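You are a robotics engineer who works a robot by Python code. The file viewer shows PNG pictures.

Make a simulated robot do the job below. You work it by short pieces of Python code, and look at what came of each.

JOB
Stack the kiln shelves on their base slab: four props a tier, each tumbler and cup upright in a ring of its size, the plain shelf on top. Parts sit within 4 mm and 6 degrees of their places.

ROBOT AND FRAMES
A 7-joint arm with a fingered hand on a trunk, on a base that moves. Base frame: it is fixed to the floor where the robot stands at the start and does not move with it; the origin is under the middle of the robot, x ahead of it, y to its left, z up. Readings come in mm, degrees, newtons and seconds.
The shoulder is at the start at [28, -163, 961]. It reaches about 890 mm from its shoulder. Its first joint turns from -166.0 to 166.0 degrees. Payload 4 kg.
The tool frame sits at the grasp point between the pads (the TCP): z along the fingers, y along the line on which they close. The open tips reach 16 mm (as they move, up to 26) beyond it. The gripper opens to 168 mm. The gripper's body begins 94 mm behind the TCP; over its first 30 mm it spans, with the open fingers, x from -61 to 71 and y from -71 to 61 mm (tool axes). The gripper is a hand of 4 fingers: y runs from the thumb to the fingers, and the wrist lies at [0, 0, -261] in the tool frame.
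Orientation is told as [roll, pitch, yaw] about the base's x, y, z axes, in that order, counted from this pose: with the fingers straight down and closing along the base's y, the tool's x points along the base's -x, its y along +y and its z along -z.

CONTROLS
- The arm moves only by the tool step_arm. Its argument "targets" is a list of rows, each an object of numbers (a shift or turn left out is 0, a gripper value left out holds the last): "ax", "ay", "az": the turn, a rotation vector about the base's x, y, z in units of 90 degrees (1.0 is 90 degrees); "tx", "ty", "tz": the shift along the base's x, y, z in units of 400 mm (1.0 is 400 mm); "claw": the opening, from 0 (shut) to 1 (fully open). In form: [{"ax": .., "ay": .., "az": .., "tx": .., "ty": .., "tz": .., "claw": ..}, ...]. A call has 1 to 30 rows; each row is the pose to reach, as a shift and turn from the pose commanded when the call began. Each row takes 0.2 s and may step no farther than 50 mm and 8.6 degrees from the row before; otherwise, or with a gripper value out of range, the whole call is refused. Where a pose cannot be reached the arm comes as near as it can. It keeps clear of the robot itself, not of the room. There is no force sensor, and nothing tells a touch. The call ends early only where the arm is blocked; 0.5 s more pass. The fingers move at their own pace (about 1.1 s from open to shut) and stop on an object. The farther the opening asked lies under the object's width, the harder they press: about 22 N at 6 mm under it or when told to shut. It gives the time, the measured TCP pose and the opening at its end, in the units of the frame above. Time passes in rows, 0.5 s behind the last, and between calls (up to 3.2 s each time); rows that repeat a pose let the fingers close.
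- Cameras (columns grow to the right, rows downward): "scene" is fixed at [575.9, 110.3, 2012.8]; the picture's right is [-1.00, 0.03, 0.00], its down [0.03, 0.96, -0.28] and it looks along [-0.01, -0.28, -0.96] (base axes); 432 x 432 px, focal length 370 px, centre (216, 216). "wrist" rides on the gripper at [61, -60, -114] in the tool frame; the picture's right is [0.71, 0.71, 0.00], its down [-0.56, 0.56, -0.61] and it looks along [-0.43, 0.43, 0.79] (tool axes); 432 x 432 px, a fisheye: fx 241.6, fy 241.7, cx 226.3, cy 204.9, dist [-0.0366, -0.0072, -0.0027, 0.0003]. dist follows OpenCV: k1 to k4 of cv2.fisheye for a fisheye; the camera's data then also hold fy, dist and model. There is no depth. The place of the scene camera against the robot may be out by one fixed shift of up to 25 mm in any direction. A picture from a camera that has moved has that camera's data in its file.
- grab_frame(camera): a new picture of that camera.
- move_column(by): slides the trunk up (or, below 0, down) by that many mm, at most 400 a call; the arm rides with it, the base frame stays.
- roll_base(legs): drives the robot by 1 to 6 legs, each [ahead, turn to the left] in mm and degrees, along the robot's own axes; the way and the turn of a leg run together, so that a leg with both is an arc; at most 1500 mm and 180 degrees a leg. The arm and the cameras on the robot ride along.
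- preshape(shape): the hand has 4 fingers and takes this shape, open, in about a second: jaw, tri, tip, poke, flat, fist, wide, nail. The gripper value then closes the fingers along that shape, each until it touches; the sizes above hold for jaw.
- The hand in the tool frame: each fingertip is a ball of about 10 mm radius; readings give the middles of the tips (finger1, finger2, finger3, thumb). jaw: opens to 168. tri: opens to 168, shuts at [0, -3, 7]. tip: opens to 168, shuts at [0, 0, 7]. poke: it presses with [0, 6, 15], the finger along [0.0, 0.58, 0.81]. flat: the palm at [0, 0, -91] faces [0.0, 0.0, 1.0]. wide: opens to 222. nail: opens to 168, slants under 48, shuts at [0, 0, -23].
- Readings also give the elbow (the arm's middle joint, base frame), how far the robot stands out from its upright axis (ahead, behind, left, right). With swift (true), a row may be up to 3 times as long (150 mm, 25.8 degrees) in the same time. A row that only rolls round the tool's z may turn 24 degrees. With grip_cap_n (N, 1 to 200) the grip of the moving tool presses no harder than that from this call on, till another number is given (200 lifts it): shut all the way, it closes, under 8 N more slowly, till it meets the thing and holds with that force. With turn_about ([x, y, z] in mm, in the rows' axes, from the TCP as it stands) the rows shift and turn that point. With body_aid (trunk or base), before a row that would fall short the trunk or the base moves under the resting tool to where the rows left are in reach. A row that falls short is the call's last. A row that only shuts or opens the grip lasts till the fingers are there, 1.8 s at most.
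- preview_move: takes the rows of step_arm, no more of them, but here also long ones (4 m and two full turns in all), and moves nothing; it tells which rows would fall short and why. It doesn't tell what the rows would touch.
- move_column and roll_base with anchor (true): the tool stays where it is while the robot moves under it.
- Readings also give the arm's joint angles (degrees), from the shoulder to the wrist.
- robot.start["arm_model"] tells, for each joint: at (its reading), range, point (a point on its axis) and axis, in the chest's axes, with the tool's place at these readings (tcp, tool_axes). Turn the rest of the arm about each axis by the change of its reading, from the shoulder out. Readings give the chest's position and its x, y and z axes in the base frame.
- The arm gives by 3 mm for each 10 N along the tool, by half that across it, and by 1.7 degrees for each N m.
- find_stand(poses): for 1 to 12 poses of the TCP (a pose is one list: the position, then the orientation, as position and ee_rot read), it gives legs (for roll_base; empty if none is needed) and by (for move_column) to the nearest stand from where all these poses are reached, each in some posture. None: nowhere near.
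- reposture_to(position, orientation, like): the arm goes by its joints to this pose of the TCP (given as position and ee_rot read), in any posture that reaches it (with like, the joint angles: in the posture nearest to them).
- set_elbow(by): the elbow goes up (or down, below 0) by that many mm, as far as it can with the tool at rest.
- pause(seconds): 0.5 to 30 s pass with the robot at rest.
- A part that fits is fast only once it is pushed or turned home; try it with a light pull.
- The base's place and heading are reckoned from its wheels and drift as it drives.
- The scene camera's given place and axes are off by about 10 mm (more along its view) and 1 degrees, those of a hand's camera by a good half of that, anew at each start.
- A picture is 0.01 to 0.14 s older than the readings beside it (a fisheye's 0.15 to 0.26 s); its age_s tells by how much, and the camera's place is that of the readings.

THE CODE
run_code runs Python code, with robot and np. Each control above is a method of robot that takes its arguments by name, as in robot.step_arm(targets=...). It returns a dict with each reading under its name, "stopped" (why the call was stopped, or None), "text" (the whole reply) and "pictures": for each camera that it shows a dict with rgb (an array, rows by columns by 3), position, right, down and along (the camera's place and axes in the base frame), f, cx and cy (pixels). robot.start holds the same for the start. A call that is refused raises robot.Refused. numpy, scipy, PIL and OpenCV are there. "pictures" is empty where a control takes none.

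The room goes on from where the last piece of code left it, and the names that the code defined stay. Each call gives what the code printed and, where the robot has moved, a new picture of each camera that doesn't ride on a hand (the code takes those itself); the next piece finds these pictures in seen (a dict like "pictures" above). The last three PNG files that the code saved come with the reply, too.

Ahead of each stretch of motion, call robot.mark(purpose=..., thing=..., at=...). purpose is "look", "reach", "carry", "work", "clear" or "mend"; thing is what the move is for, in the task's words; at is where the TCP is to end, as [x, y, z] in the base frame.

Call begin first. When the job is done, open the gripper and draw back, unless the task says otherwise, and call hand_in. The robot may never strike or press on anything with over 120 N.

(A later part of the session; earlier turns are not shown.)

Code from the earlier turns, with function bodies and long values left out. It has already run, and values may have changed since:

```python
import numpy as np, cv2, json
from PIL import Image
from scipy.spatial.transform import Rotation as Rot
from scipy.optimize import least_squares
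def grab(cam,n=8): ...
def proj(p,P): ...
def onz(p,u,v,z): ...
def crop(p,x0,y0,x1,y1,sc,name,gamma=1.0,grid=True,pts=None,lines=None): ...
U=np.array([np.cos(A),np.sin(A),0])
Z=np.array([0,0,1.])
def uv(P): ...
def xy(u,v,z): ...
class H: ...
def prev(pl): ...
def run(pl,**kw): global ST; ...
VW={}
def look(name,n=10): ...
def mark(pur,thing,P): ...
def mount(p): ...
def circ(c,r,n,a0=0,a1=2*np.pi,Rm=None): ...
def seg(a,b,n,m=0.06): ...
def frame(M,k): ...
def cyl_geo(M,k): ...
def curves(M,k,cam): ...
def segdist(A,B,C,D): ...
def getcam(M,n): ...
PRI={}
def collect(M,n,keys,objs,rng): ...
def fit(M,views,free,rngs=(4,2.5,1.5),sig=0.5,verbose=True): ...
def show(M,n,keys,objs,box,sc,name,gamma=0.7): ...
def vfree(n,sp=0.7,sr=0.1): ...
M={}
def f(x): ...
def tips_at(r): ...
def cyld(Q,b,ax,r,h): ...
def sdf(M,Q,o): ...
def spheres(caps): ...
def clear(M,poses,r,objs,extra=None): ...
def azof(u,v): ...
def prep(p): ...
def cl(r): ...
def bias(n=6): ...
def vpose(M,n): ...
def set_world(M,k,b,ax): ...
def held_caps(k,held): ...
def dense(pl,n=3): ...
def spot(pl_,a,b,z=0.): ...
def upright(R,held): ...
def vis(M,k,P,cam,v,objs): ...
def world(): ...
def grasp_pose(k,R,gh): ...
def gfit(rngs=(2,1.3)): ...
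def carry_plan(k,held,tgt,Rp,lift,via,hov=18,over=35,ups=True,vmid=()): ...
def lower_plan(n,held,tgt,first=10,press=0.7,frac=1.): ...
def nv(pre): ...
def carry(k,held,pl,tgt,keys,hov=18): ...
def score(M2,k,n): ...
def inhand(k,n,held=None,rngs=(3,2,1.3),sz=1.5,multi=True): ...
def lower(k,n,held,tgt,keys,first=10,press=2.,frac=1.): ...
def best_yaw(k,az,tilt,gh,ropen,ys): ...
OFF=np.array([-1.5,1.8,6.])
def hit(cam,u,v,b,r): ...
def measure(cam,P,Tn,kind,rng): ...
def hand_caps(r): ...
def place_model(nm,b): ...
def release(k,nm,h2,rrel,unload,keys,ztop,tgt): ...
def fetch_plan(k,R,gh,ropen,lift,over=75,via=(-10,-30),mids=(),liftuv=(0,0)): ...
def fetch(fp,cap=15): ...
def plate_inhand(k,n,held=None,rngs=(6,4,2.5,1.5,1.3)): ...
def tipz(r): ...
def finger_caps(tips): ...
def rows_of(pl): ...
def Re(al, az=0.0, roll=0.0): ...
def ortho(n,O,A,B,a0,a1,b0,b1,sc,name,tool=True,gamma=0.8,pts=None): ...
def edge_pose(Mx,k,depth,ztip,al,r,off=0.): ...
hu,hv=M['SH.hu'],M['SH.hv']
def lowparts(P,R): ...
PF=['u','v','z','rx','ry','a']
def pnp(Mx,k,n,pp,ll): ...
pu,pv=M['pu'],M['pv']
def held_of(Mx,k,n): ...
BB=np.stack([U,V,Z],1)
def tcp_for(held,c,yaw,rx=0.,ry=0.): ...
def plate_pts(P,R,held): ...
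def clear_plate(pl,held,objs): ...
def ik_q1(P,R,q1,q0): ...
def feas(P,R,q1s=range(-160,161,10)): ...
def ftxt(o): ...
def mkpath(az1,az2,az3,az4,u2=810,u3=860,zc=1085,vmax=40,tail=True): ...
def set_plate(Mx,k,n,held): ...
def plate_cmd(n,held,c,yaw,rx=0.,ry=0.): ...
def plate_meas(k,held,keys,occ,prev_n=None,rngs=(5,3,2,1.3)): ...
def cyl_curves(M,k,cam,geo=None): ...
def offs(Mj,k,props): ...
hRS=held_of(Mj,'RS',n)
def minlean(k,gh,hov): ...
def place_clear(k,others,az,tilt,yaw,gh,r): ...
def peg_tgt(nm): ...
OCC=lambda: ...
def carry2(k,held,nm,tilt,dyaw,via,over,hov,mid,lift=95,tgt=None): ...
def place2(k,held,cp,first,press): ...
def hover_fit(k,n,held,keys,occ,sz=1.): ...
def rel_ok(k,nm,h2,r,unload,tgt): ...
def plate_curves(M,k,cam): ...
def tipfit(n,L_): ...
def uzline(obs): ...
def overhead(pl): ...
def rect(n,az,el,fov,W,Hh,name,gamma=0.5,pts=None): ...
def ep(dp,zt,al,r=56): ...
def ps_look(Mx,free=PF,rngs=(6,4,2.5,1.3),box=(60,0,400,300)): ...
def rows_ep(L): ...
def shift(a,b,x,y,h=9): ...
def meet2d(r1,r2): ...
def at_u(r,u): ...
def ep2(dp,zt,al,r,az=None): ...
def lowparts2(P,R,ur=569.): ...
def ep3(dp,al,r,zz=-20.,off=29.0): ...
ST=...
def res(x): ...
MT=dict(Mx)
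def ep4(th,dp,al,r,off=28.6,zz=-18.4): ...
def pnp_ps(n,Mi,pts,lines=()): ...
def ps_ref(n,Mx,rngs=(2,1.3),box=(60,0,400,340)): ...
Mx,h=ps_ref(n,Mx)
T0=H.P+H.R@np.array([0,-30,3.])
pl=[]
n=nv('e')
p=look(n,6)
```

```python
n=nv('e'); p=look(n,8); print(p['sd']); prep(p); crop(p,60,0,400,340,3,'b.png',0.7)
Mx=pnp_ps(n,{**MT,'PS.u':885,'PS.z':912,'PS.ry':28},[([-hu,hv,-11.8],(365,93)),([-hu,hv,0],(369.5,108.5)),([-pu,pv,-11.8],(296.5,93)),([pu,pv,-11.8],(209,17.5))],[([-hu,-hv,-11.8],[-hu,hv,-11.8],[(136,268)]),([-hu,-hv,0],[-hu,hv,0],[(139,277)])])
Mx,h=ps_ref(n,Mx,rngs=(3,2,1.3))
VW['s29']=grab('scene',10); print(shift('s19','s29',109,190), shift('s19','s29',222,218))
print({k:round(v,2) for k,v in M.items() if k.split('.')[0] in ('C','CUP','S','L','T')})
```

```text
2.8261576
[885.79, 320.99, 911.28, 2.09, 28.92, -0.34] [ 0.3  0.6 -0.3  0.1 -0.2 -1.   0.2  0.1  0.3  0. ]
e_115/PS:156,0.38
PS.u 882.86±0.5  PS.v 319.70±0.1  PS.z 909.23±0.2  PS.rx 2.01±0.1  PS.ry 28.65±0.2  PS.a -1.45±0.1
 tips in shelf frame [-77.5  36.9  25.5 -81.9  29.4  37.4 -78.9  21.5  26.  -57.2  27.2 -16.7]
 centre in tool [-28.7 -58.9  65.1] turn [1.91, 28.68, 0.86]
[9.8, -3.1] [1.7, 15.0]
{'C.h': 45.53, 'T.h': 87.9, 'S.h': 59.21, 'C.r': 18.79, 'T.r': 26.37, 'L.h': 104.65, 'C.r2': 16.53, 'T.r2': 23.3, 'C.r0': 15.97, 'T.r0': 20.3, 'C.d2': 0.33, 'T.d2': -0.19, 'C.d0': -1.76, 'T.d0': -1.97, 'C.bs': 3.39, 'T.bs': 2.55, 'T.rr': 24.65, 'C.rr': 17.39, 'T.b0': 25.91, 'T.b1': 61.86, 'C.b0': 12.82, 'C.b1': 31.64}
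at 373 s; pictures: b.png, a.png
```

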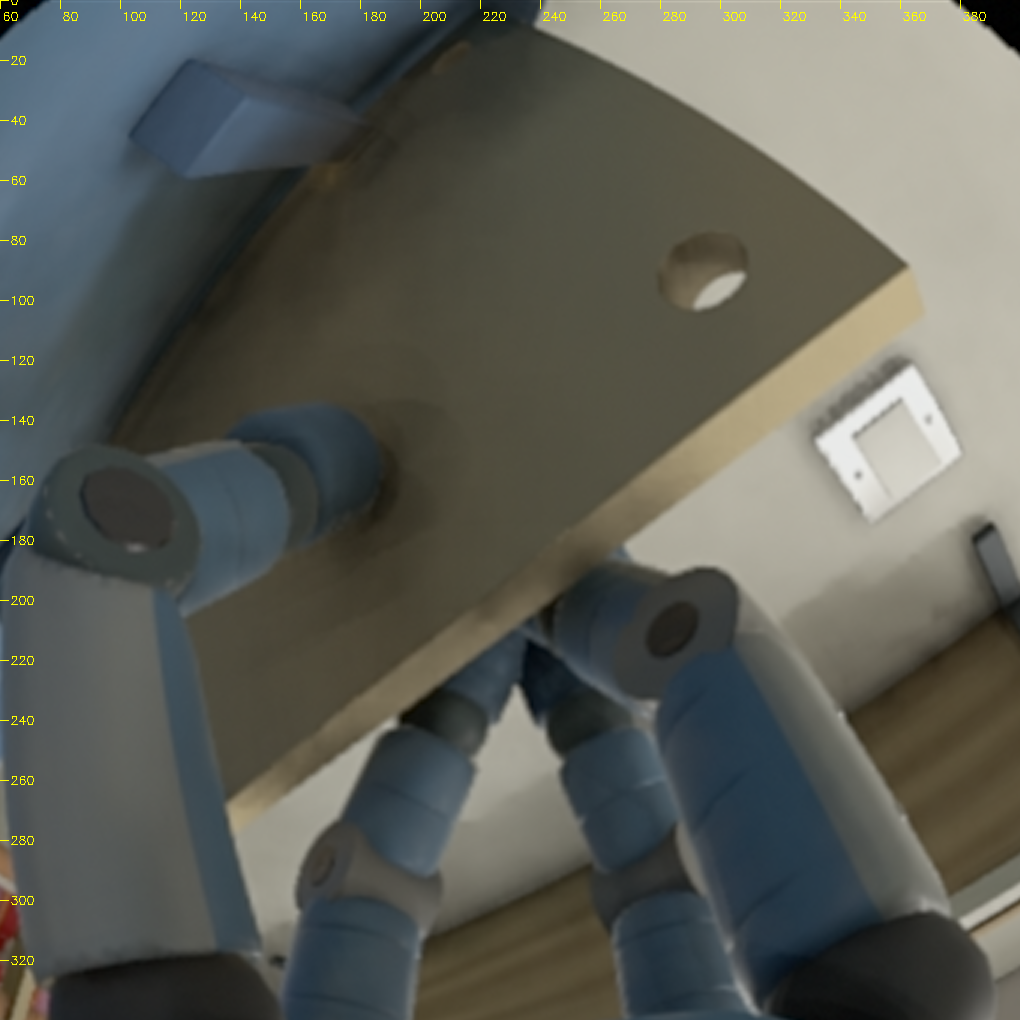

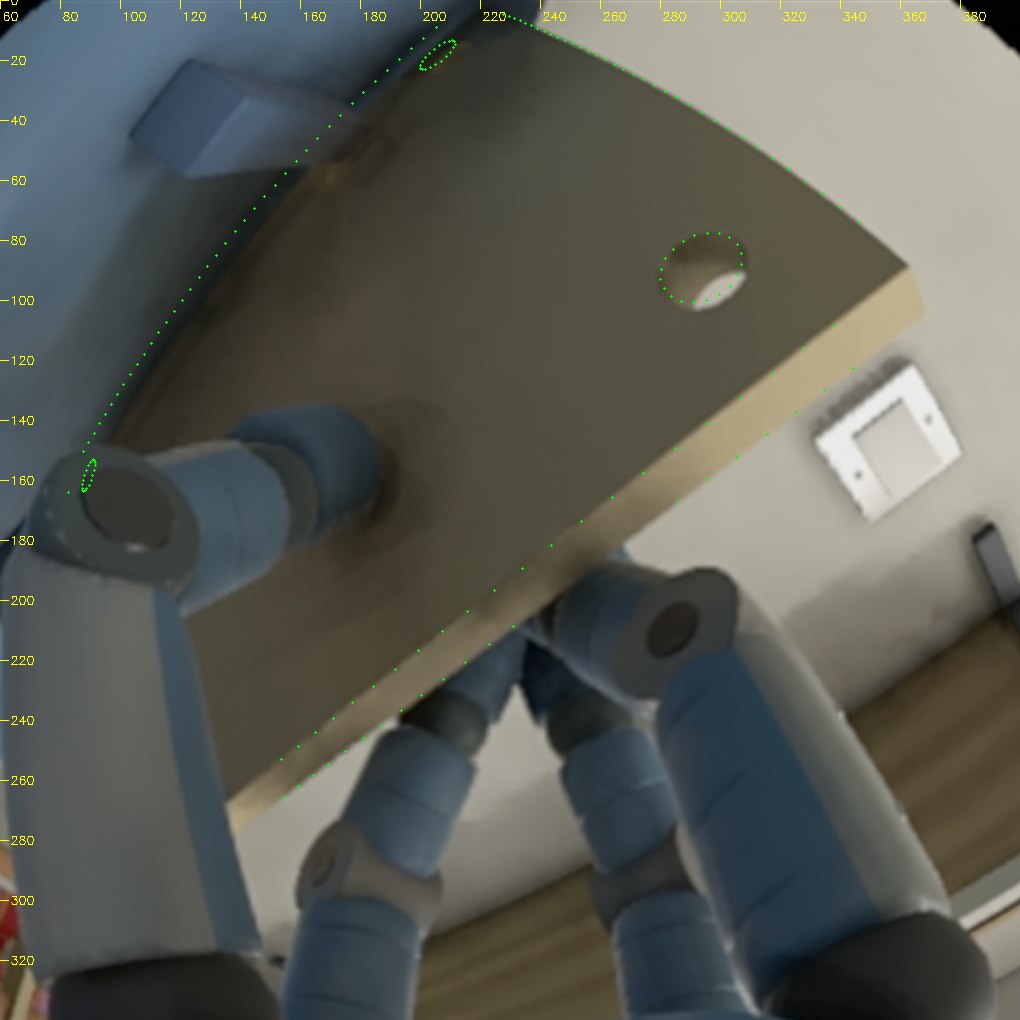

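```python
ims=[]
for n_ in ['e_108','e_99','e_112','e_113']:
    ortho(n_,[OFF[0],OFF[1],0],[0,0,1],[0,1,0],-75,30,-95,-15,6,'t.png',True,0.6); ims.append(np.array(Image.open('t.png'))[:480,:630]); print(n_,VW[n_]['st']['fingertips'][3])
Image.fromarray(np.vstack([np.hstack(ims[:2]),np.hstack(ims[2:])])).save('a.png')
import os; os.remove('t.png')
```

```text
e_108 [-0.5, -65.5, 6.2]
e_99 [0.4, -54.4, 6.8]
e_112 [-1.1, -41.5, 6.8]
e_113 [-0.2, -30.5, 2.0]
at 373 s; pictures: a.png
```

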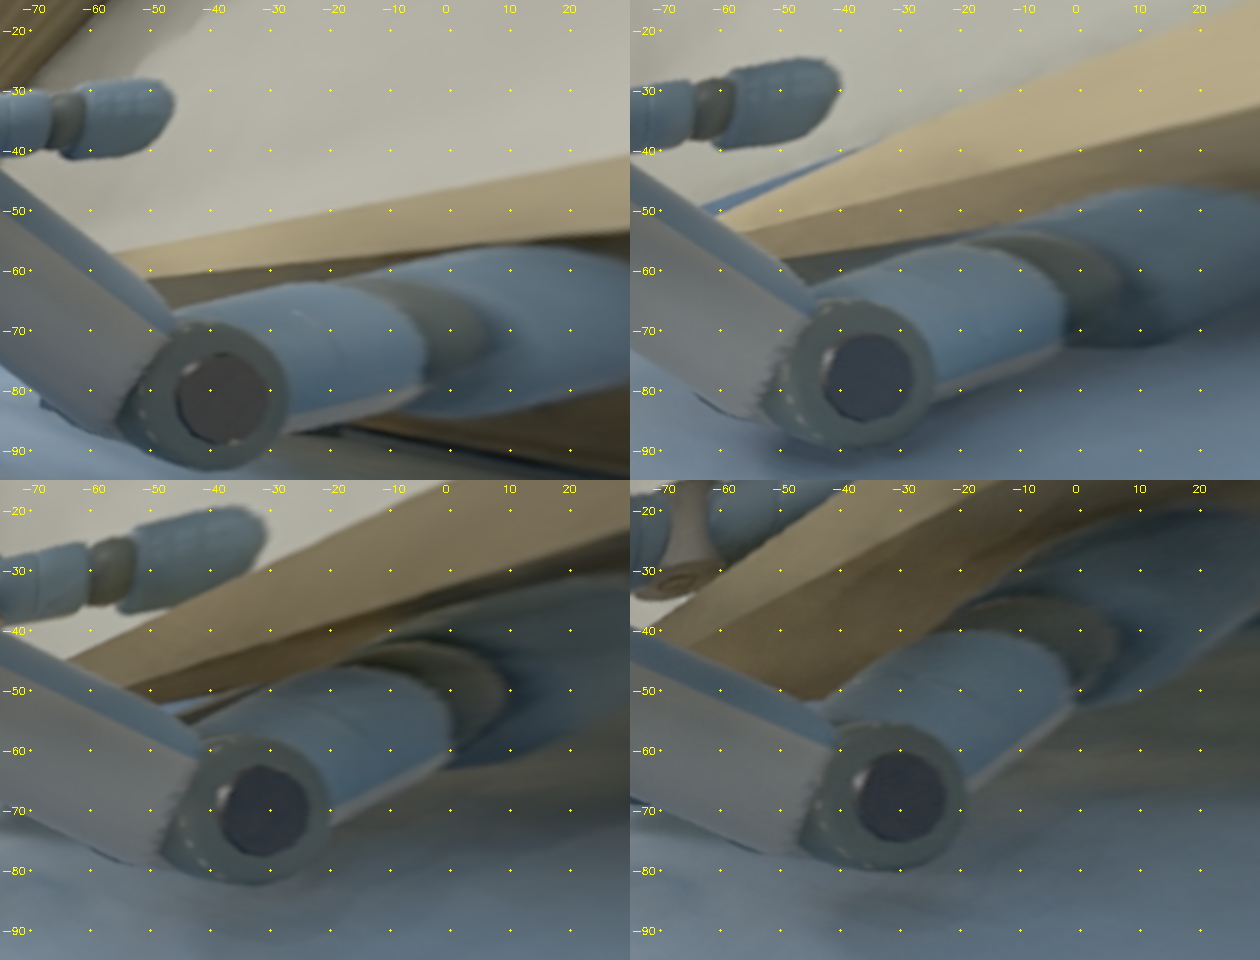

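```python
Pv,Rv=vpose(M,n); dP=np.zeros(3)
def ep5(c,th,dp,al,r,zz,off=28.3,ya=-3.,az=-2.6):
    Rm=BB@Rot.from_euler('xyz',[0,th,ya],degrees=True).as_matrix(); R=Re(al,az); T=c+Rm@[-hu+dp,off,zz]
    return T-R@np.array([OFF[0],OFF[1]-r,6.8])+dP,R,cl(r)
c0=xy(883.5,319,910); c1=xy(882,318,891.8)
e0=H.P-ep5(c0,28.7,38.3,0,47,-17)[0]; print(uv(e0))
pl=[]
for s_ in [.06,.2,.4,.6,.8,.94,1]:
    p_=ep5(c0+(c1-c0)*s_,28.7-17.7*s_,38.3-8.3*s_,35.5*s_,48,-17.5-2.4*s_**3); pl.append((p_[0]+e0*(1-s_),p_[1],p_[2]))
print([uv(p[0]) for p in pl],prev(pl),[lowparts2(p[0],p[1],590) for p in pl])
print([uv(p[0]+p[1]@[OFF[0],OFF[1]-48,6.8]) for p in pl])
```

```text
[-0.8 -0.9 -1. ]
[array([820. , 351.2, 965.6]), array([822.4, 351. , 961.4]), array([826. , 350.9, 954.5]), array([829.7, 350.7, 946.4]), array([833.3, 350.5, 937. ]), array([835.8, 350.4, 929.7]), array([836.8, 350.4, 926.3])] every row is in reach [(22.3, 47.2), (30.5, 62.8), (42.0, 84.3), (53.0, 102.6), (63.1, 117.6), (67.8, 123.7), (69.6, 125.9)]
[array([825. , 349.4, 919.2]), array([823.4, 349.5, 914.7]), array([821.2, 349.6, 908. ]), array([819.2, 349.7, 900.8]), array([817.2, 349.8, 893.1]), array([816. , 349.8, 887.4]), array([815.5, 349.8, 884.8])]
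at 375 s; pictures: scene
```

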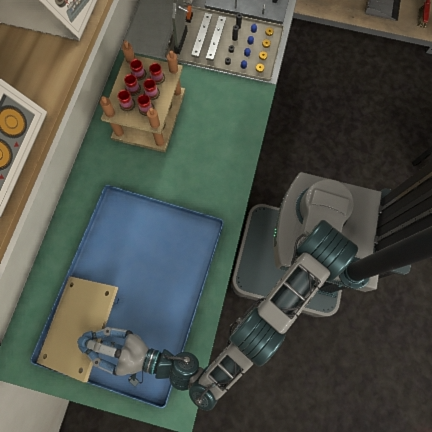

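```python
mark('mend','plain shelf',pl[-1][0]); run(pl); print(ST['fingertips'])
n=nv('e'); p=look(n,8); print(p['sd']); prep(p); crop(p,60,0,400,340,3,'b.png',0.7)
Mx={**MT,'PS.u':882.,'PS.v':318.,'PS.z':891.8,'PS.ry':11.,'PS.rx':0.,'PS.a':-3.5}
Mx,h=ps_ref(n,Mx,rngs=(6,4,2.5,1.3))
```

```text
t 377.1 uv [836.2 350.1 927.9] err [-0.7 -0.3  1.6] [0.35, -0.22, -0.2] gap 74.9 q [-79.0, 22.5, 59.0, 68.6, 44.3, 10.9, 32.1] trunk -2.0  {"joints allow a turn about the tool's z of": [150.0, -210.0]}
[[47.8, -0.2, 5.8], [-0.3, 46.5, 6.6], [-47.7, -0.4, 7.9], [-0.5, -45.9, 6.1]]
4.9796567
Traceback (most recent call last):
  File "code191", line 4, in <module>
    Mx,h=ps_ref(n,Mx,rngs=(6,4,2.5,1.3))
         ~~~~~~^^^^^^^^^^^^^^^^^^^^^^^^^
  File "code186", line 14, in ps_ref
    fit(Mx,{n:(['PS'],[])},['PS.'+a for a in PF],rngs=rngs)
    ~~~^^^^^^^^^^^^^^^^^^^^^^^^^^^^^^^^^^^^^^^^^^^^^^^^^^^^
  File "code18", line 132, in fit
    cams={}; r0=[blk(M,n,o,cams) for n,o in blocks]; idx=np.r_[0,np.cumsum([len(a) for a in r0])]; rr=np.concatenate(r0)
                 ~~~^^^^^^^^^^^^
  File "code18", line 119, in blk
    k,ok,q,nn,w=o; P=np.concatenate([c[0] for c in curves(M,k,cams[n])])[ok]
                     ~~~~~~~~~~~~~~~~~~~~~~~~~~~~~~~~~~~~~~~~~~~~~~~~~~~^^^^
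IndexError: boolean index did not match indexed array along axis 0; size of axis is 136 but size of corresponding boolean axis is 166
at 377 s; pictures: scene, b.png
```

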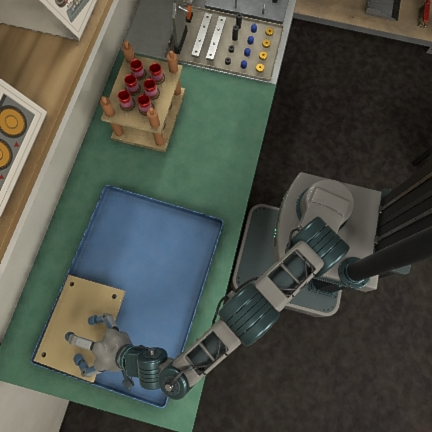

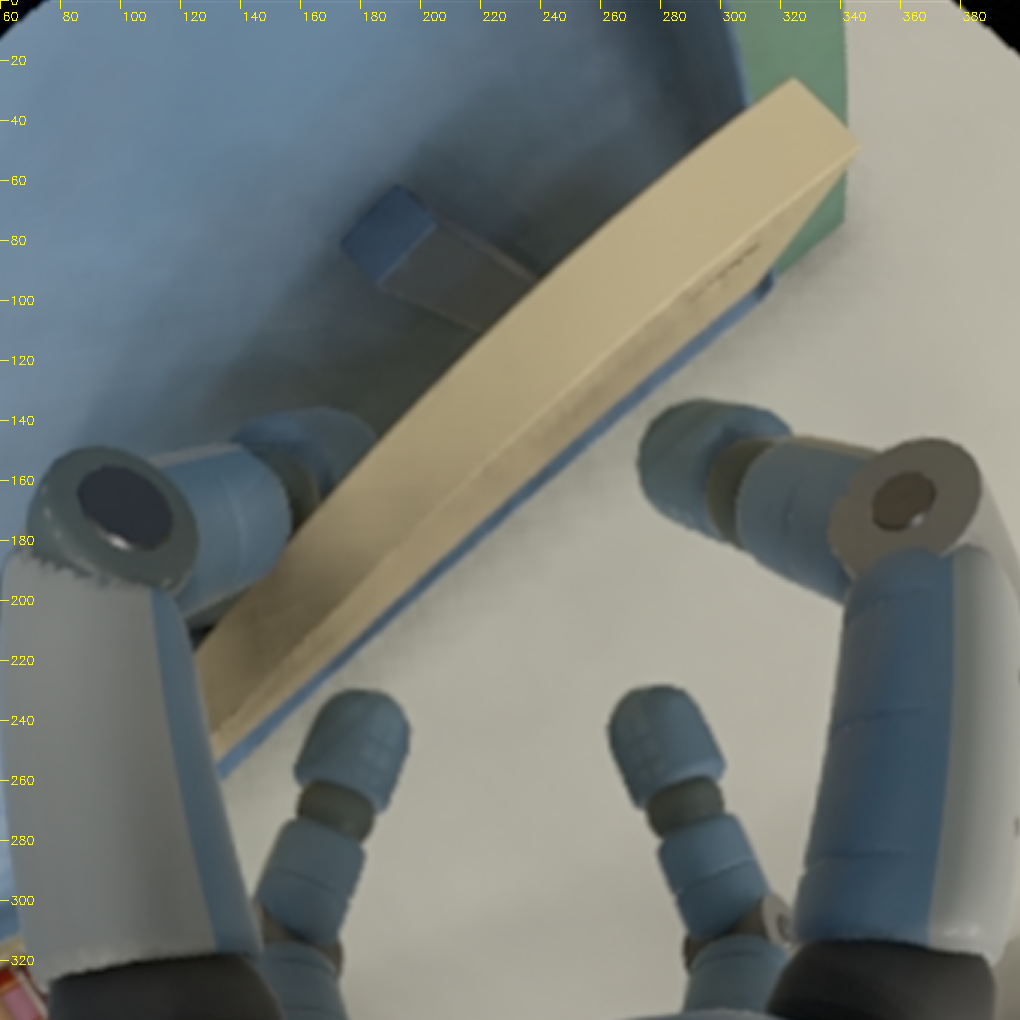

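```python
for a in PF: PRI.pop('PS.'+a,None)
n=nv('e'); p=look(n,8); print(p['sd']); prep(p); crop(p,230,10,370,130,7,'b.png',0.7)
Mx={**MT,'PS.u':882.,'PS.v':318.,'PS.z':891.8,'PS.ry':11.,'PS.rx':0.,'PS.a':-3.5}
Mx=pnp_ps(n,Mx,[([-hu,hv,-11.8],(324.3,25.7)),([-hu,hv,0],(346.3,49)),([-pu,pv,0],(301.5,90)),([hu,hv,0],(311,95))],[([-hu,-hv,-11.8],[-hu,hv,-11.8],[(125,217)]),([-hu,-hv,0],[-hu,hv,0],[(131,246)]),([hu,-hv,0],[hu,hv,0],[(134,254.5)])])
Mx,h=ps_ref(n,Mx,rngs=(2,1.3))
```

```text
4.958312
[859.68, 309.44, 899.71, -2.77, 12.82, -11.17] [  2.2  -3.5   5.1  -3.   -3.4   4.2 -17.2  13.7   3.4   1.8  18.5]
e_117/PS:86,0.39
PS.u 859.96±2.1  PS.v 313.25±0.8  PS.z 898.41±0.6  PS.rx -1.61±0.1  PS.ry 12.51±0.1  PS.a -10.51±0.6
 tips in shelf frame [-35.1  78.1  22.6 -10.   32.8  65.2 -20.5 -16.3  21.2 -45.9  28.1 -19.8]
 centre in tool [-35.9  -9.5  36.9] turn [2.95, -22.6, -8.31]
at 377 s; pictures: b.png, a.png
```

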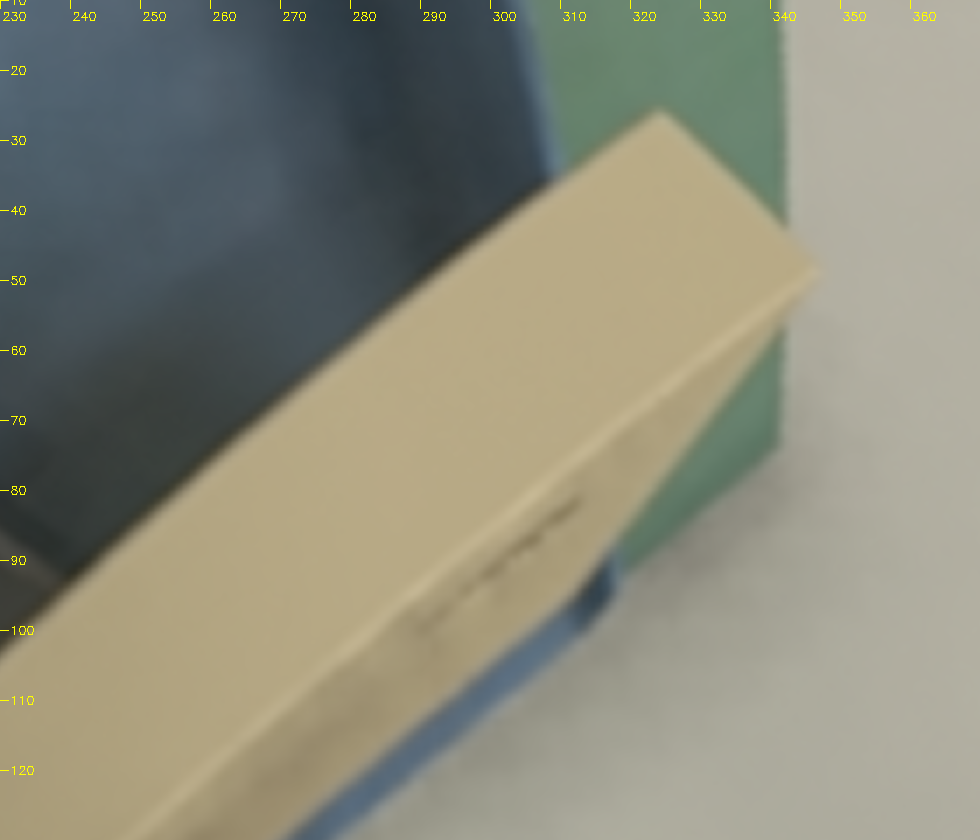

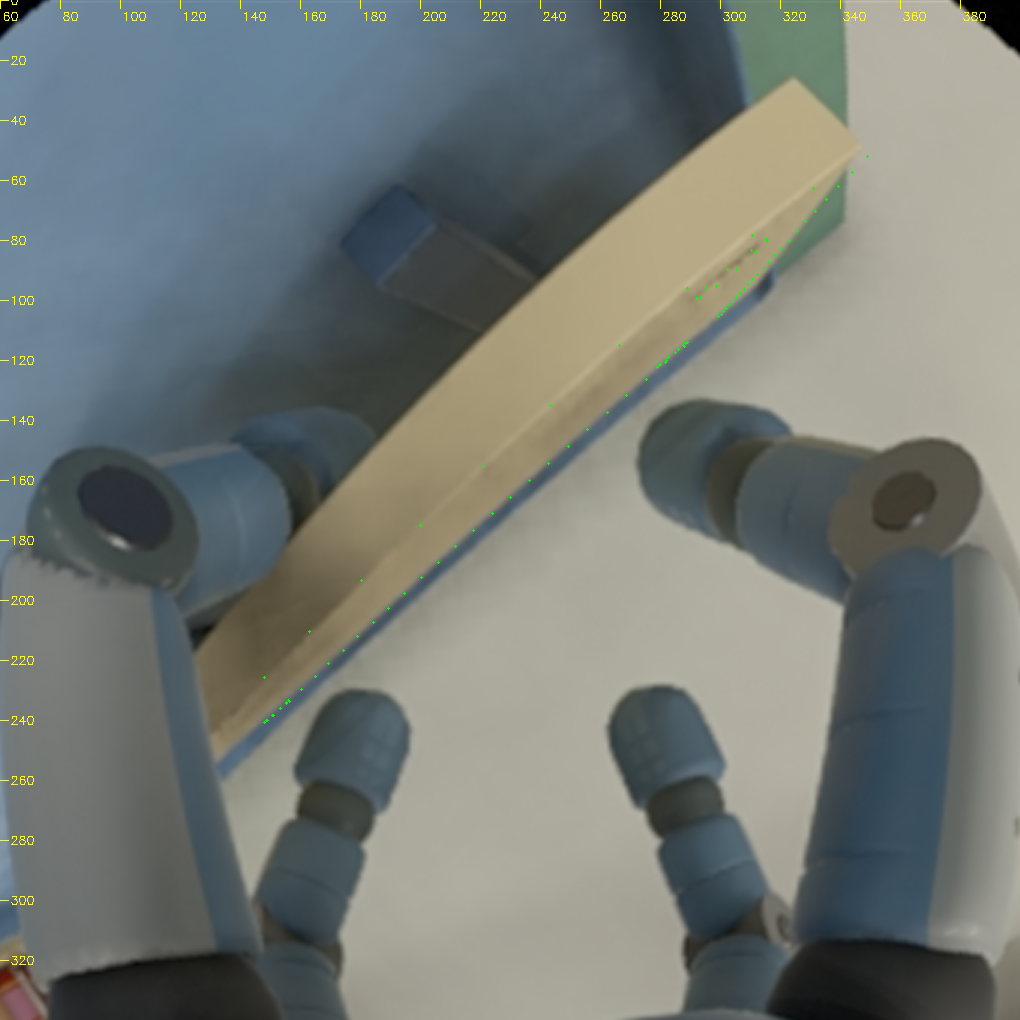

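```python
Mx={**MT,'PS.u':880.,'PS.v':318.,'PS.z':891.8,'PS.ry':11.,'PS.rx':0.,'PS.a':-3.5}
Mx=pnp_ps(n,Mx,[([-hu,hv,-11.8],(324.3,25.4)),([-hu,hv,0],(347,48.3)),([-pu,pv,0],(301,90.5)),([hu,hv,0],(311,95.3))],[([-hu,-hv,-11.8],[-hu,hv,-11.8],[(125,217)]),([-hu,-hv,0],[-hu,hv,0],[(131,246)]),([hu,-hv,0],[hu,hv,0],[(270,129)])])
h=held_of(Mx,'PS',n)
try: Mx,h=ps_ref(n,Mx,rngs=(1.5,1.2))
except Exception as e:
    print(e); [PRI.pop('PS.'+a,None) for a in PF]
VW['s30']=grab('scene',10)
def tray_c(k,p0):
    # tray corners by template match against s19
    A=VW['s19']['rgb'].mean(2).astype(np.float32); B=VW[k]['rgb'].mean(2).astype(np.float32); cam=getcam(M,'s19'); out=[]
    for x,y in p0:
        T=cv2.resize(A[y-7:y+8,x-7:x+8],None,fx=5,fy=5,interpolation=cv2.INTER_CUBIC); S_=cv2.resize(B[y-22:y+23,x-27:x+18],None,fx=5,fy=5,interpolation=cv2.INTER_CUBIC)
        m=cv2.matchTemplate(S_,T,cv2.TM_CCOEFF_NORMED); j,i=np.unravel_index(m.argmax(),m.shape); dx,dy=i/5-20,j/5-15
        out.append(np.round(uv(onz(cam,x+dx,y+dy,873))-uv(onz(cam,x,y,873)),1)[:2].tolist()+[round(float(m.max()),2)])
    return out
for k in ['s28','s29','s30']: print(k,tray_c(k,[(109,190),(223,218),(176,402)]))
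```

```text
[881.85, 320.03, 892.32, 0.05, 12.69, -3.09] [-0.3 -0.   0.3 -0.1 -0.   0.1 -0.3 -0.2  0.6  0.6  0.3]
 tips in shelf frame [-47.3  74.   23.8 -28.2  25.9  66.4 -44.7 -21.5  22.4 -64.3  25.7 -18.7]
 centre in tool [-28.1  -2.   58. ] turn [-0.04, -22.7, -0.45]
e_117/PS:96,0.18
PS.u 880.85±1.8  PS.v 320.01±0.5  PS.z 892.97±0.5  PS.rx 0.20±0.1  PS.ry 12.44±0.1  PS.a -2.88±0.4
 tips in shelf frame [-45.8  74.3  23.4 -26.7  26.2  66.  -43.6 -21.2  22.2 -63.2  26.  -18.9]
 centre in tool [-28.2  -2.1  56.8] turn [-0.02, -22.95, -0.23]
s28 [[7.3, -1.8, 0.84], [7.9, 10.7, 0.79], [27.8, 10.0, 0.95]]
s29 [[10.9, 9.7, 0.74], [9.6, 14.4, 0.84], [35.9, 13.4, 0.94]]
s30 [[10.4, -3.2, 0.7], [11.0, 14.1, 0.82], [35.4, 13.2, 0.97]]
at 377 s; pictures: a.png
```

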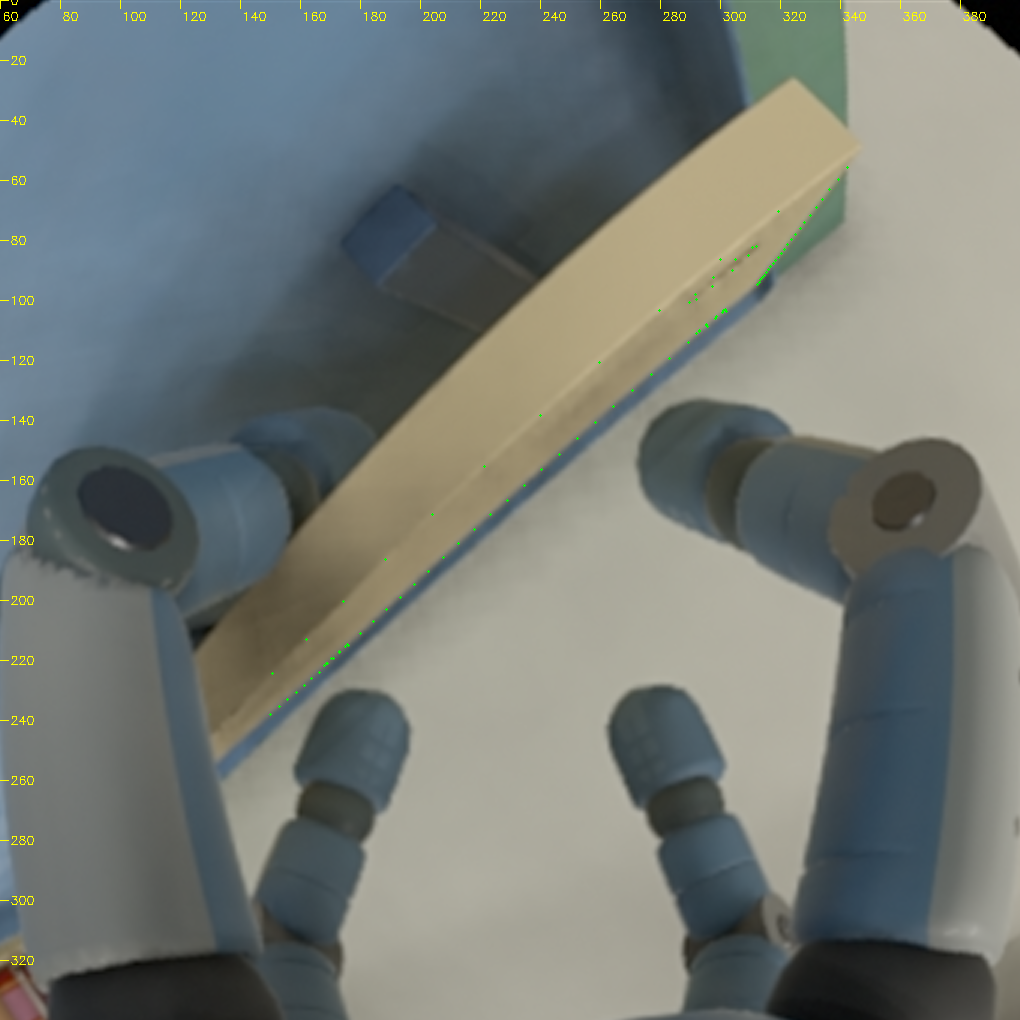

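```python
Pv,Rv=vpose(M,n); c0=xy(881.3,320,892.7); dP=np.zeros(3)
dP=H.P-ep5(c0,12.55,31.8,35.5,46,-18.8,25.9)[0]; print(uv(dP))
def q5(*a,**k): p_=ep5(*a,**k); return p_[0],p_[1],H.claw
pl=[q5(xy(881.5,320,891.5),11.3,31.8,38,46,-21.8,25.9),q5(xy(883,320,891),10.5,44,38,46,-23.8,28),q5(xy(883.5,320,891),10.5,49.5,38,46,-24.4,28.7)]
print([uv(p[0]) for p in pl],prev(pl),[uv(p[0]+p[1]@[OFF[0],OFF[1]-46,6.8]) for p in pl])
mark('mend','plain shelf',pl[-1][0]); run(pl); print(ST['fingertips'])
n=nv('e'); p=look(n,8); print(p['sd']); prep(p); crop(p,60,0,400,340,3,'b.png',0.7)
VW['s31']=grab('scene',10); print(tray_c('s31',[(109,190),(223,218),(176,402)]))
```

```text
[ 0.2  0.4 -1.8]
[array([838.3, 350.3, 919.8]), array([851.6, 351.8, 914.2]), array([857.5, 352.2, 912.6])] every row is in reach [array([816.4, 349.8, 880.8]), array([829.7, 351.3, 875.2]), array([835.6, 351.7, 873.6])]
t 378.3 uv [857.6 350.6 913.9] err [ 0.1 -1.6  1.3] [0.0, -0.32, -0.3] gap 75.7 q [-74.8, 19.6, 63.1, 61.6, 42.8, 14.6, 29.4] trunk -2.0  {"joints allow a turn about the tool's z of": [160.0, -200.0]}
[[47.8, -0.2, 5.8], [-0.3, 46.5, 6.6], [-47.7, -0.4, 7.9], [-0.1, -47.4, 6.5]]
3.1749458
[[9.8, -3.3, 0.71], [10.2, 14.6, 0.81], [35.9, 13.4, 0.97]]
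at 378 s; pictures: scene, b.png
```

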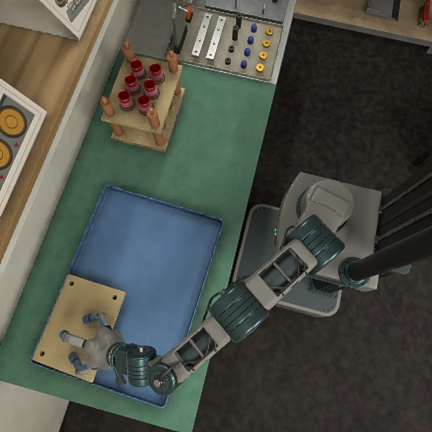

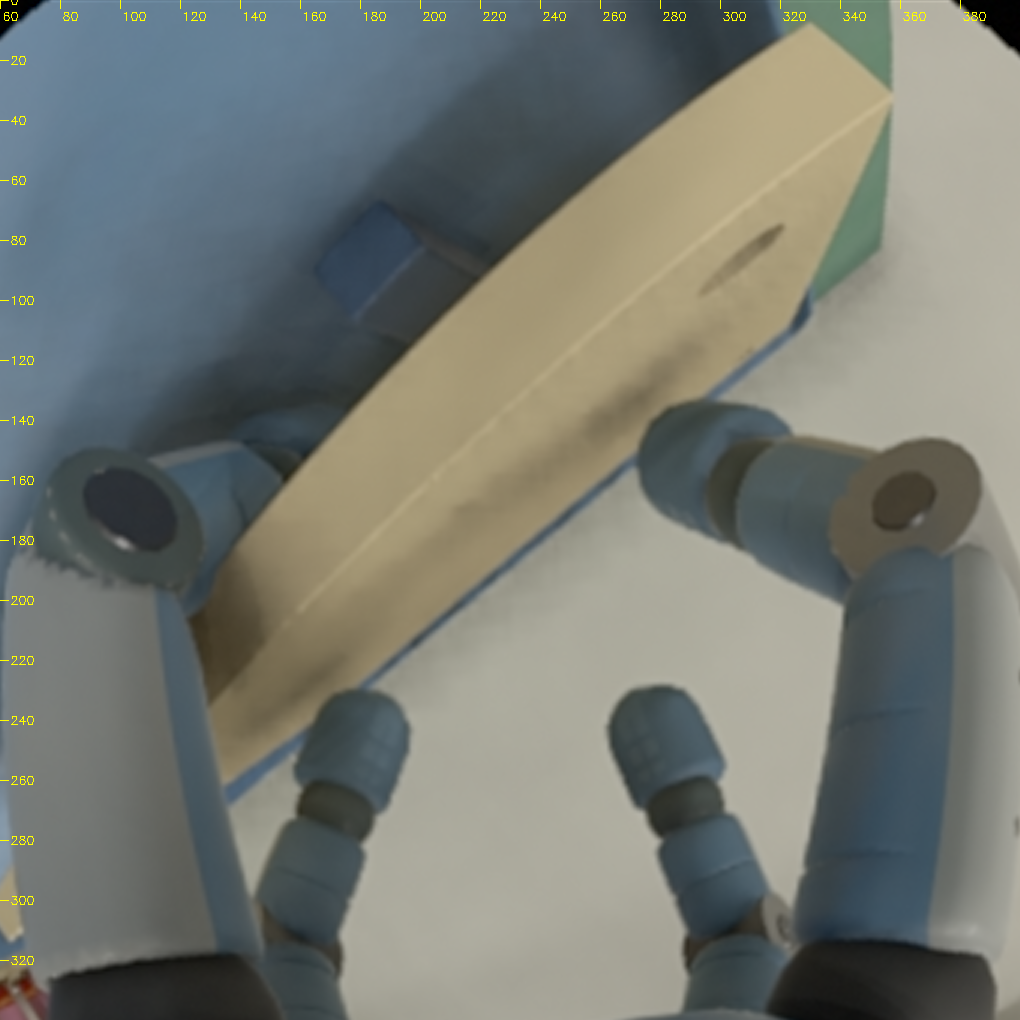

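```python
Mx={**MT,'PS.u':883.,'PS.v':320.,'PS.z':891.,'PS.ry':10.5,'PS.rx':0.,'PS.a':-3.5}
Mx=pnp_ps(n,Mx,[([-hu,hv,-11.8],(330.5,8)),([-hu,hv,0],(357.5,31.5)),([-pu,pv,0],(307,86.5)),([hu,hv,0],(322.5,110.5))],[([-hu,-hv,-11.8],[-hu,hv,-11.8],[(145,175)]),([-hu,-hv,0],[-hu,hv,0],[(160,203)]),([hu,-hv,0],[hu,hv,0],[(183,227)])])
h=held_of(Mx,'PS',n)
try: Mx,h=ps_ref(n,Mx,rngs=(1.5,1.2))
except Exception as e:
    print(e); [PRI.pop('PS.'+a,None) for a in PF]
# the ring shelf's grip, for comparison
for n_ in ['e_48','e_49','e_50']:
    st=VW[n_]['st']; P_,R_=vpose(M,n_); print(n_,st['fingertips'][3])
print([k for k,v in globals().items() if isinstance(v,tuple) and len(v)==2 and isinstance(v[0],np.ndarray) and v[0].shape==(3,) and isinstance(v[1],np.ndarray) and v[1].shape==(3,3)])
```

```text
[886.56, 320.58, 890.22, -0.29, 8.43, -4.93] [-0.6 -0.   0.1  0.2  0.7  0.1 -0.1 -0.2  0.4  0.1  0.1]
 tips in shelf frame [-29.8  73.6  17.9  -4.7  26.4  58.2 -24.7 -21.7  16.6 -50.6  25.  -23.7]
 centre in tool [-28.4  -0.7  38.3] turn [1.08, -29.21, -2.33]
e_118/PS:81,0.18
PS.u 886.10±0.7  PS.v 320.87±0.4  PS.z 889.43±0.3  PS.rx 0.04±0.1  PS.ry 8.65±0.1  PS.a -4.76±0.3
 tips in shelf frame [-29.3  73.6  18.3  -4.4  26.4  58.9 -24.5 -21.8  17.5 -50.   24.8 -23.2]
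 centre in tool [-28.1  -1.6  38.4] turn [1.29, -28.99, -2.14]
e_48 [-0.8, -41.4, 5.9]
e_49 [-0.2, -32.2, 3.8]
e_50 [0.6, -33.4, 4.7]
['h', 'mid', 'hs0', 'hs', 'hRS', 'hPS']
at 378 s; pictures: a.png
```

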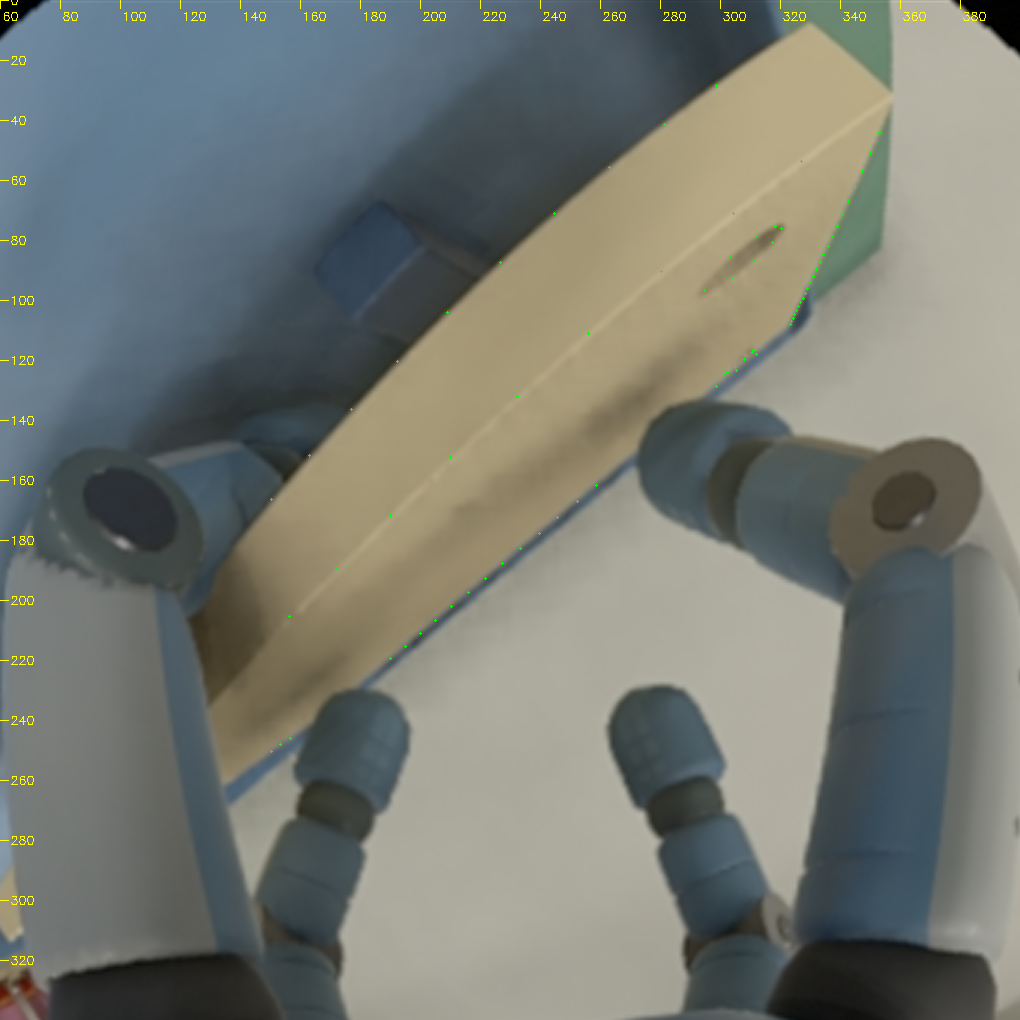

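```python
print(hRS[0],np.round(hRS[1],3).tolist())
c_,Rm_=frame(Mx,'PS'); d_=Rm_@[4.3,3.8,-0.5]
P1=H.P+d_; mark('mend','plain shelf',P1); run([(P1,H.R,H.claw),(P1,H.R,H.claw),(P1,H.R,0.)]); print(ST['fingertips'])
n=nv('e'); p=look(n,4); print(p['sd']); prep(p); crop(p,60,0,400,340,3,'b.png',0.7)
```

```text
[ -2.4 -22.1  54.5] [[0.003, 1.0, 0.0], [-0.145, 0.0, 0.989], [0.989, -0.003, 0.145]]
t 382.8 uv [860.9 355.7 912.7] err [-1.1  0.1  1.2] [-0.09, -0.28, -0.2] gap 25.2 q [-74.0, 18.5, 64.3, 59.2, 43.1, 15.5, 28.6] trunk -2.0  {"joints allow a turn about the tool's z of": [160.0, -200.0]}
[[6.4, -0.3, 8.2], [0.6, 11.1, 8.9], [-5.9, 0.4, 8.8], [0.3, -33.1, 2.4]]
3.1565108
at 383 s; pictures: scene, b.png
```

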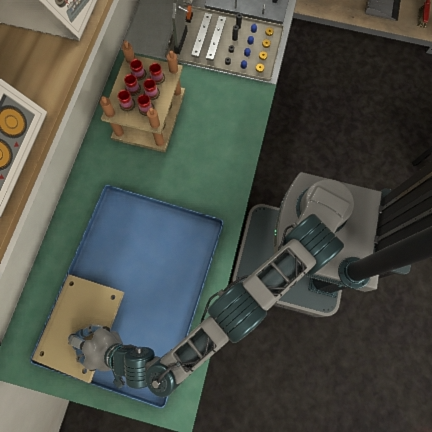

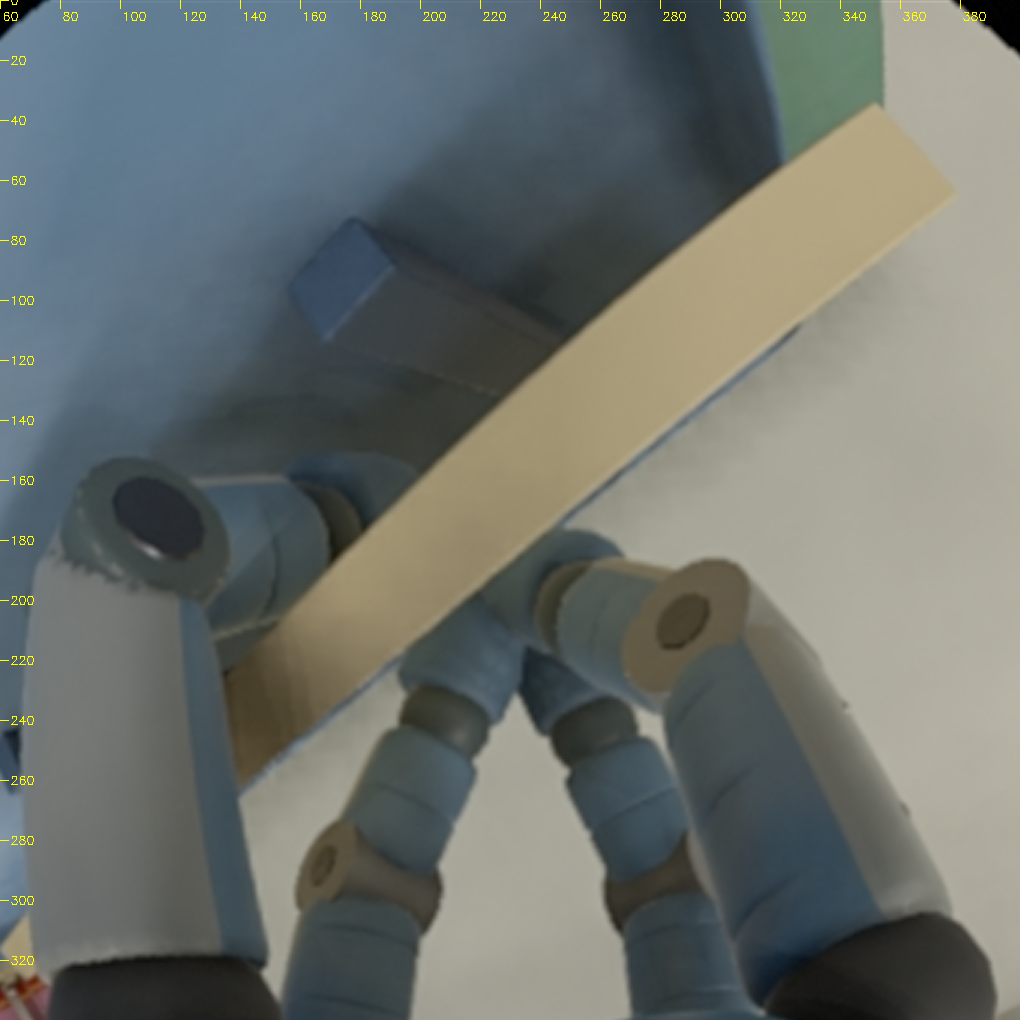

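```python
cam=getcam(M,n)
def res(x):
    c,Rm=frame({**MT,'PS.u':x[0],'PS.v':x[1],'PS.z':x[2],'PS.rx':0.,'PS.ry':x[3],'PS.a':x[4]},'PS'); W=lambda q: np.array(q,float)@Rm.T+c
    r=[(proj(cam,W([[-hu,hv,-11.8],[-hu,hv,0]]))-[[351.7,34],[378.7,63.8]]).ravel()]
    for a,b,ps in [([-hu,-hv,-11.8],[-hu,hv,-11.8],[(160,199.5)]),([-hu,-hv,0],[-hu,hv,0],[(141,260.5)])]:
        L=proj(cam,W(np.linspace(a,b,3000))); r.append([np.linalg.norm(L-p_,axis=1).min() for p_ in ps])
    q=(xy(935,320,870)-c)@Rm; r.append([q[2]+11.8,(x[4]+4.6)*2]); return np.concatenate(r)
o=least_squares(res,[887,321,893,13,-4.6]); print(np.round(o.x,1),np.round(o.fun,1))
Mx={**MT,**dict(zip(['PS.u','PS.v','PS.z','PS.ry','PS.a'],o.x)),'PS.rx':0.}; h=held_of(Mx,'PS',n)
Tl=np.array([OFF[0],OFF[1]-32,3.]); T0=H.P+H.R@Tl; pl=[]
for al,dz,du in [(35.5,0,0),(30,0,0),(23,0.5,0),(16.5,4,0),(11,12,0),(7,21,0),(3,33,-1),(0,44,-2),(-1,49,-2)]:
    R=Re(al,-2.6); pl.append((T0+Z*dz+U*du-R@Tl,R,0.))
print([uv(p[0]) for p in pl],prev(pl),[lowparts2(p[0],p[1],597) for p in pl])
```

```text
[888.1 322.  893.1  13.2  -4.6] [ 0.  -0.1 -0.   0.   0.   0.1 -0.  -0.1]
 tips in shelf frame [-25.9  35.9  11.1 -20.4  30.4  21.2 -24.7  23.7  11.5 -44.6  29.  -16.3]
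 centre in tool [-31.8   1.4  35.4] turn [1.27, -24.48, -2.05]
[array([860.8, 355.7, 912.2]), array([858.2, 355.8, 913.5]), array([854.8, 356. , 915.3]), array([851.4, 356.1, 919.6]), array([848.5, 356.3, 928. ]), array([846.4, 356.4, 937.2]), array([843.3, 356.4, 949.1]), array([840.7, 356.5, 960. ]), array([840.2, 356.5, 965. ])] every row is in reach [(55.4, 111.7), (43.5, 98.5), (26.6, 80.6), (13.3, 62.3), (7.1, 47.6), (6.0, 39.2), (8.0, 33.5), (11.6, 31.2), (14.1, 31.6)]
at 383 s; pictures: scene
```

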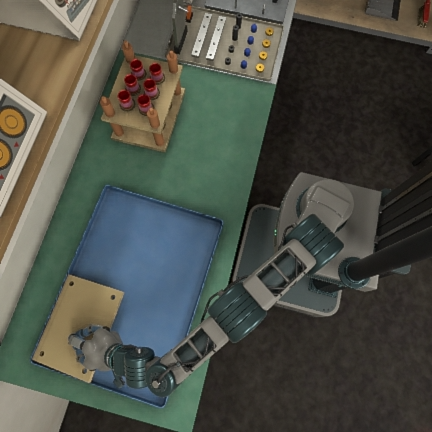

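```python
mark('carry','plain shelf',pl[-1][0]); run(pl); print(ST['fingertips'])
n=nv('e'); p=look(n,6); print(p['sd']); prep(p); crop(p,60,0,400,340,3,'b.png',0.7)
```

```text
t 385.1 uv [840.3 356.6 966.4] err [0.1 0.1 1.4] [1.23, 0.55, 0.41] gap 23.0 q [-83.3, 20.9, 81.5, 54.2, 70.4, -19.1, 43.4] trunk -2.0  {"joints allow a turn about the tool's z of": [150.0, -220.0]}
[[5.4, 0.2, 9.3], [0.3, 11.3, 9.6], [-6.8, 0.1, 8.8], [0.3, -34.2, 4.2]]
2.2705836
at 385 s; pictures: scene, b.png
```

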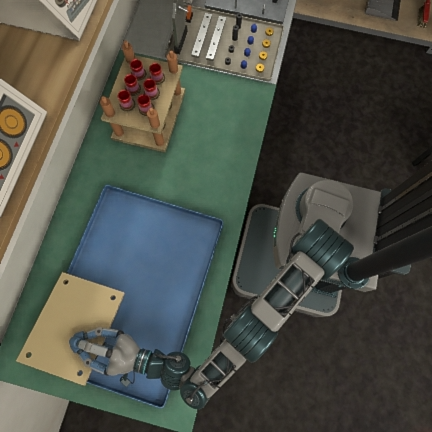

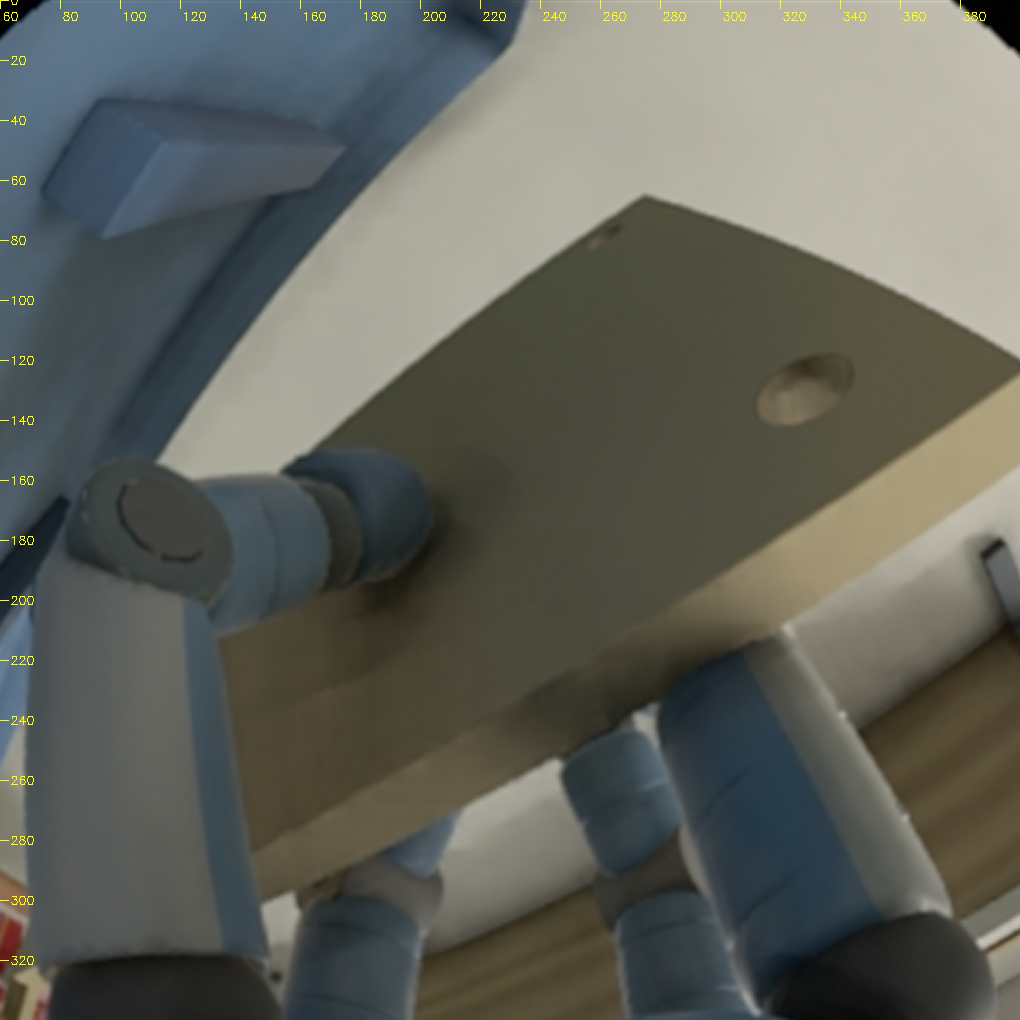

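```python
n=nv('e'); p=look(n,8); print(p['sd']); prep(p)
Mx={**MT,'PS.u':885.,'PS.v':322.,'PS.z':950.,'PS.ry':6.,'PS.rx':0.,'PS.a':-4.5}
Mx=pnp_ps(n,Mx,[([hu,hv,-11.8],(275.3,65)),([pu,pv,-11.8],(261.5,79)),([-pu,pv,-11.8],(328.3,129.7))],[([-hu,-hv,-11.8],[-hu,hv,-11.8],[(145,284),(399,125.5)]),([-hu,-hv,0],[-hu,hv,0],[(148,300),(399,156)]),([hu,-hv,-11.8],[hu,hv,-11.8],[(165,149)]),([-hu,hv,-11.8],[hu,hv,-11.8],[(399,120)])])
Mx,h=ps_ref(n,Mx,rngs=(3,2,1.3),box=(80,20,430,350)); hP=h
cP=xy(892.3,-402.1,1056.6); Pp,Rp=tcp_for(hP,cP,-1.1); print(uv(Pp),'al',np.degrees(np.arcsin(-Rp[2,2])),'roll',np.degrees(np.arcsin(Rp[2,0])))
for o in ['CNM','CNL','CNR','SNL','SNR','RS','LNL']: print(o,clear(M,[(Pp,Rp,0)],np.array([6.,11,7,34]),[o]))
```

```text
3.1203306
[884.21, 321.47, 947.1, 8.41, 1.78, -4.28] [ 0.  -0.2  0.5  0.3 -0.   0.   0.7  0.   1.   0.4  0.4  0.3]
e_121/PS:136,0.14
PS.u 882.47±0.4  PS.v 321.03±0.1  PS.z 946.24±0.3  PS.rx 8.23±0.1  PS.ry 1.57±0.1  PS.a -4.30±0.1
 tips in shelf frame [-35.4  39.2  16.1 -35.3  35.5  27.8 -35.5  27.1  17.5 -39.3  29.6 -17.5]
 centre in tool [-34.2 -19.9  42.7] turn [7.25, 1.65, -2.09]
[ 848.5 -366.6 1071. ] al -1.3726402162213576 roll -7.300927247526022
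CNM (1.8, 'CNM')
CNL (1.4, 'CNL')
CNR (56.0, 'CNR')
SNL (10.2, 'SNL')
SNR (60.6, 'SNR')
RS (11.3, 'RS')
LNL (60.4, 'LNL')
at 385 s; pictures: a.png
```

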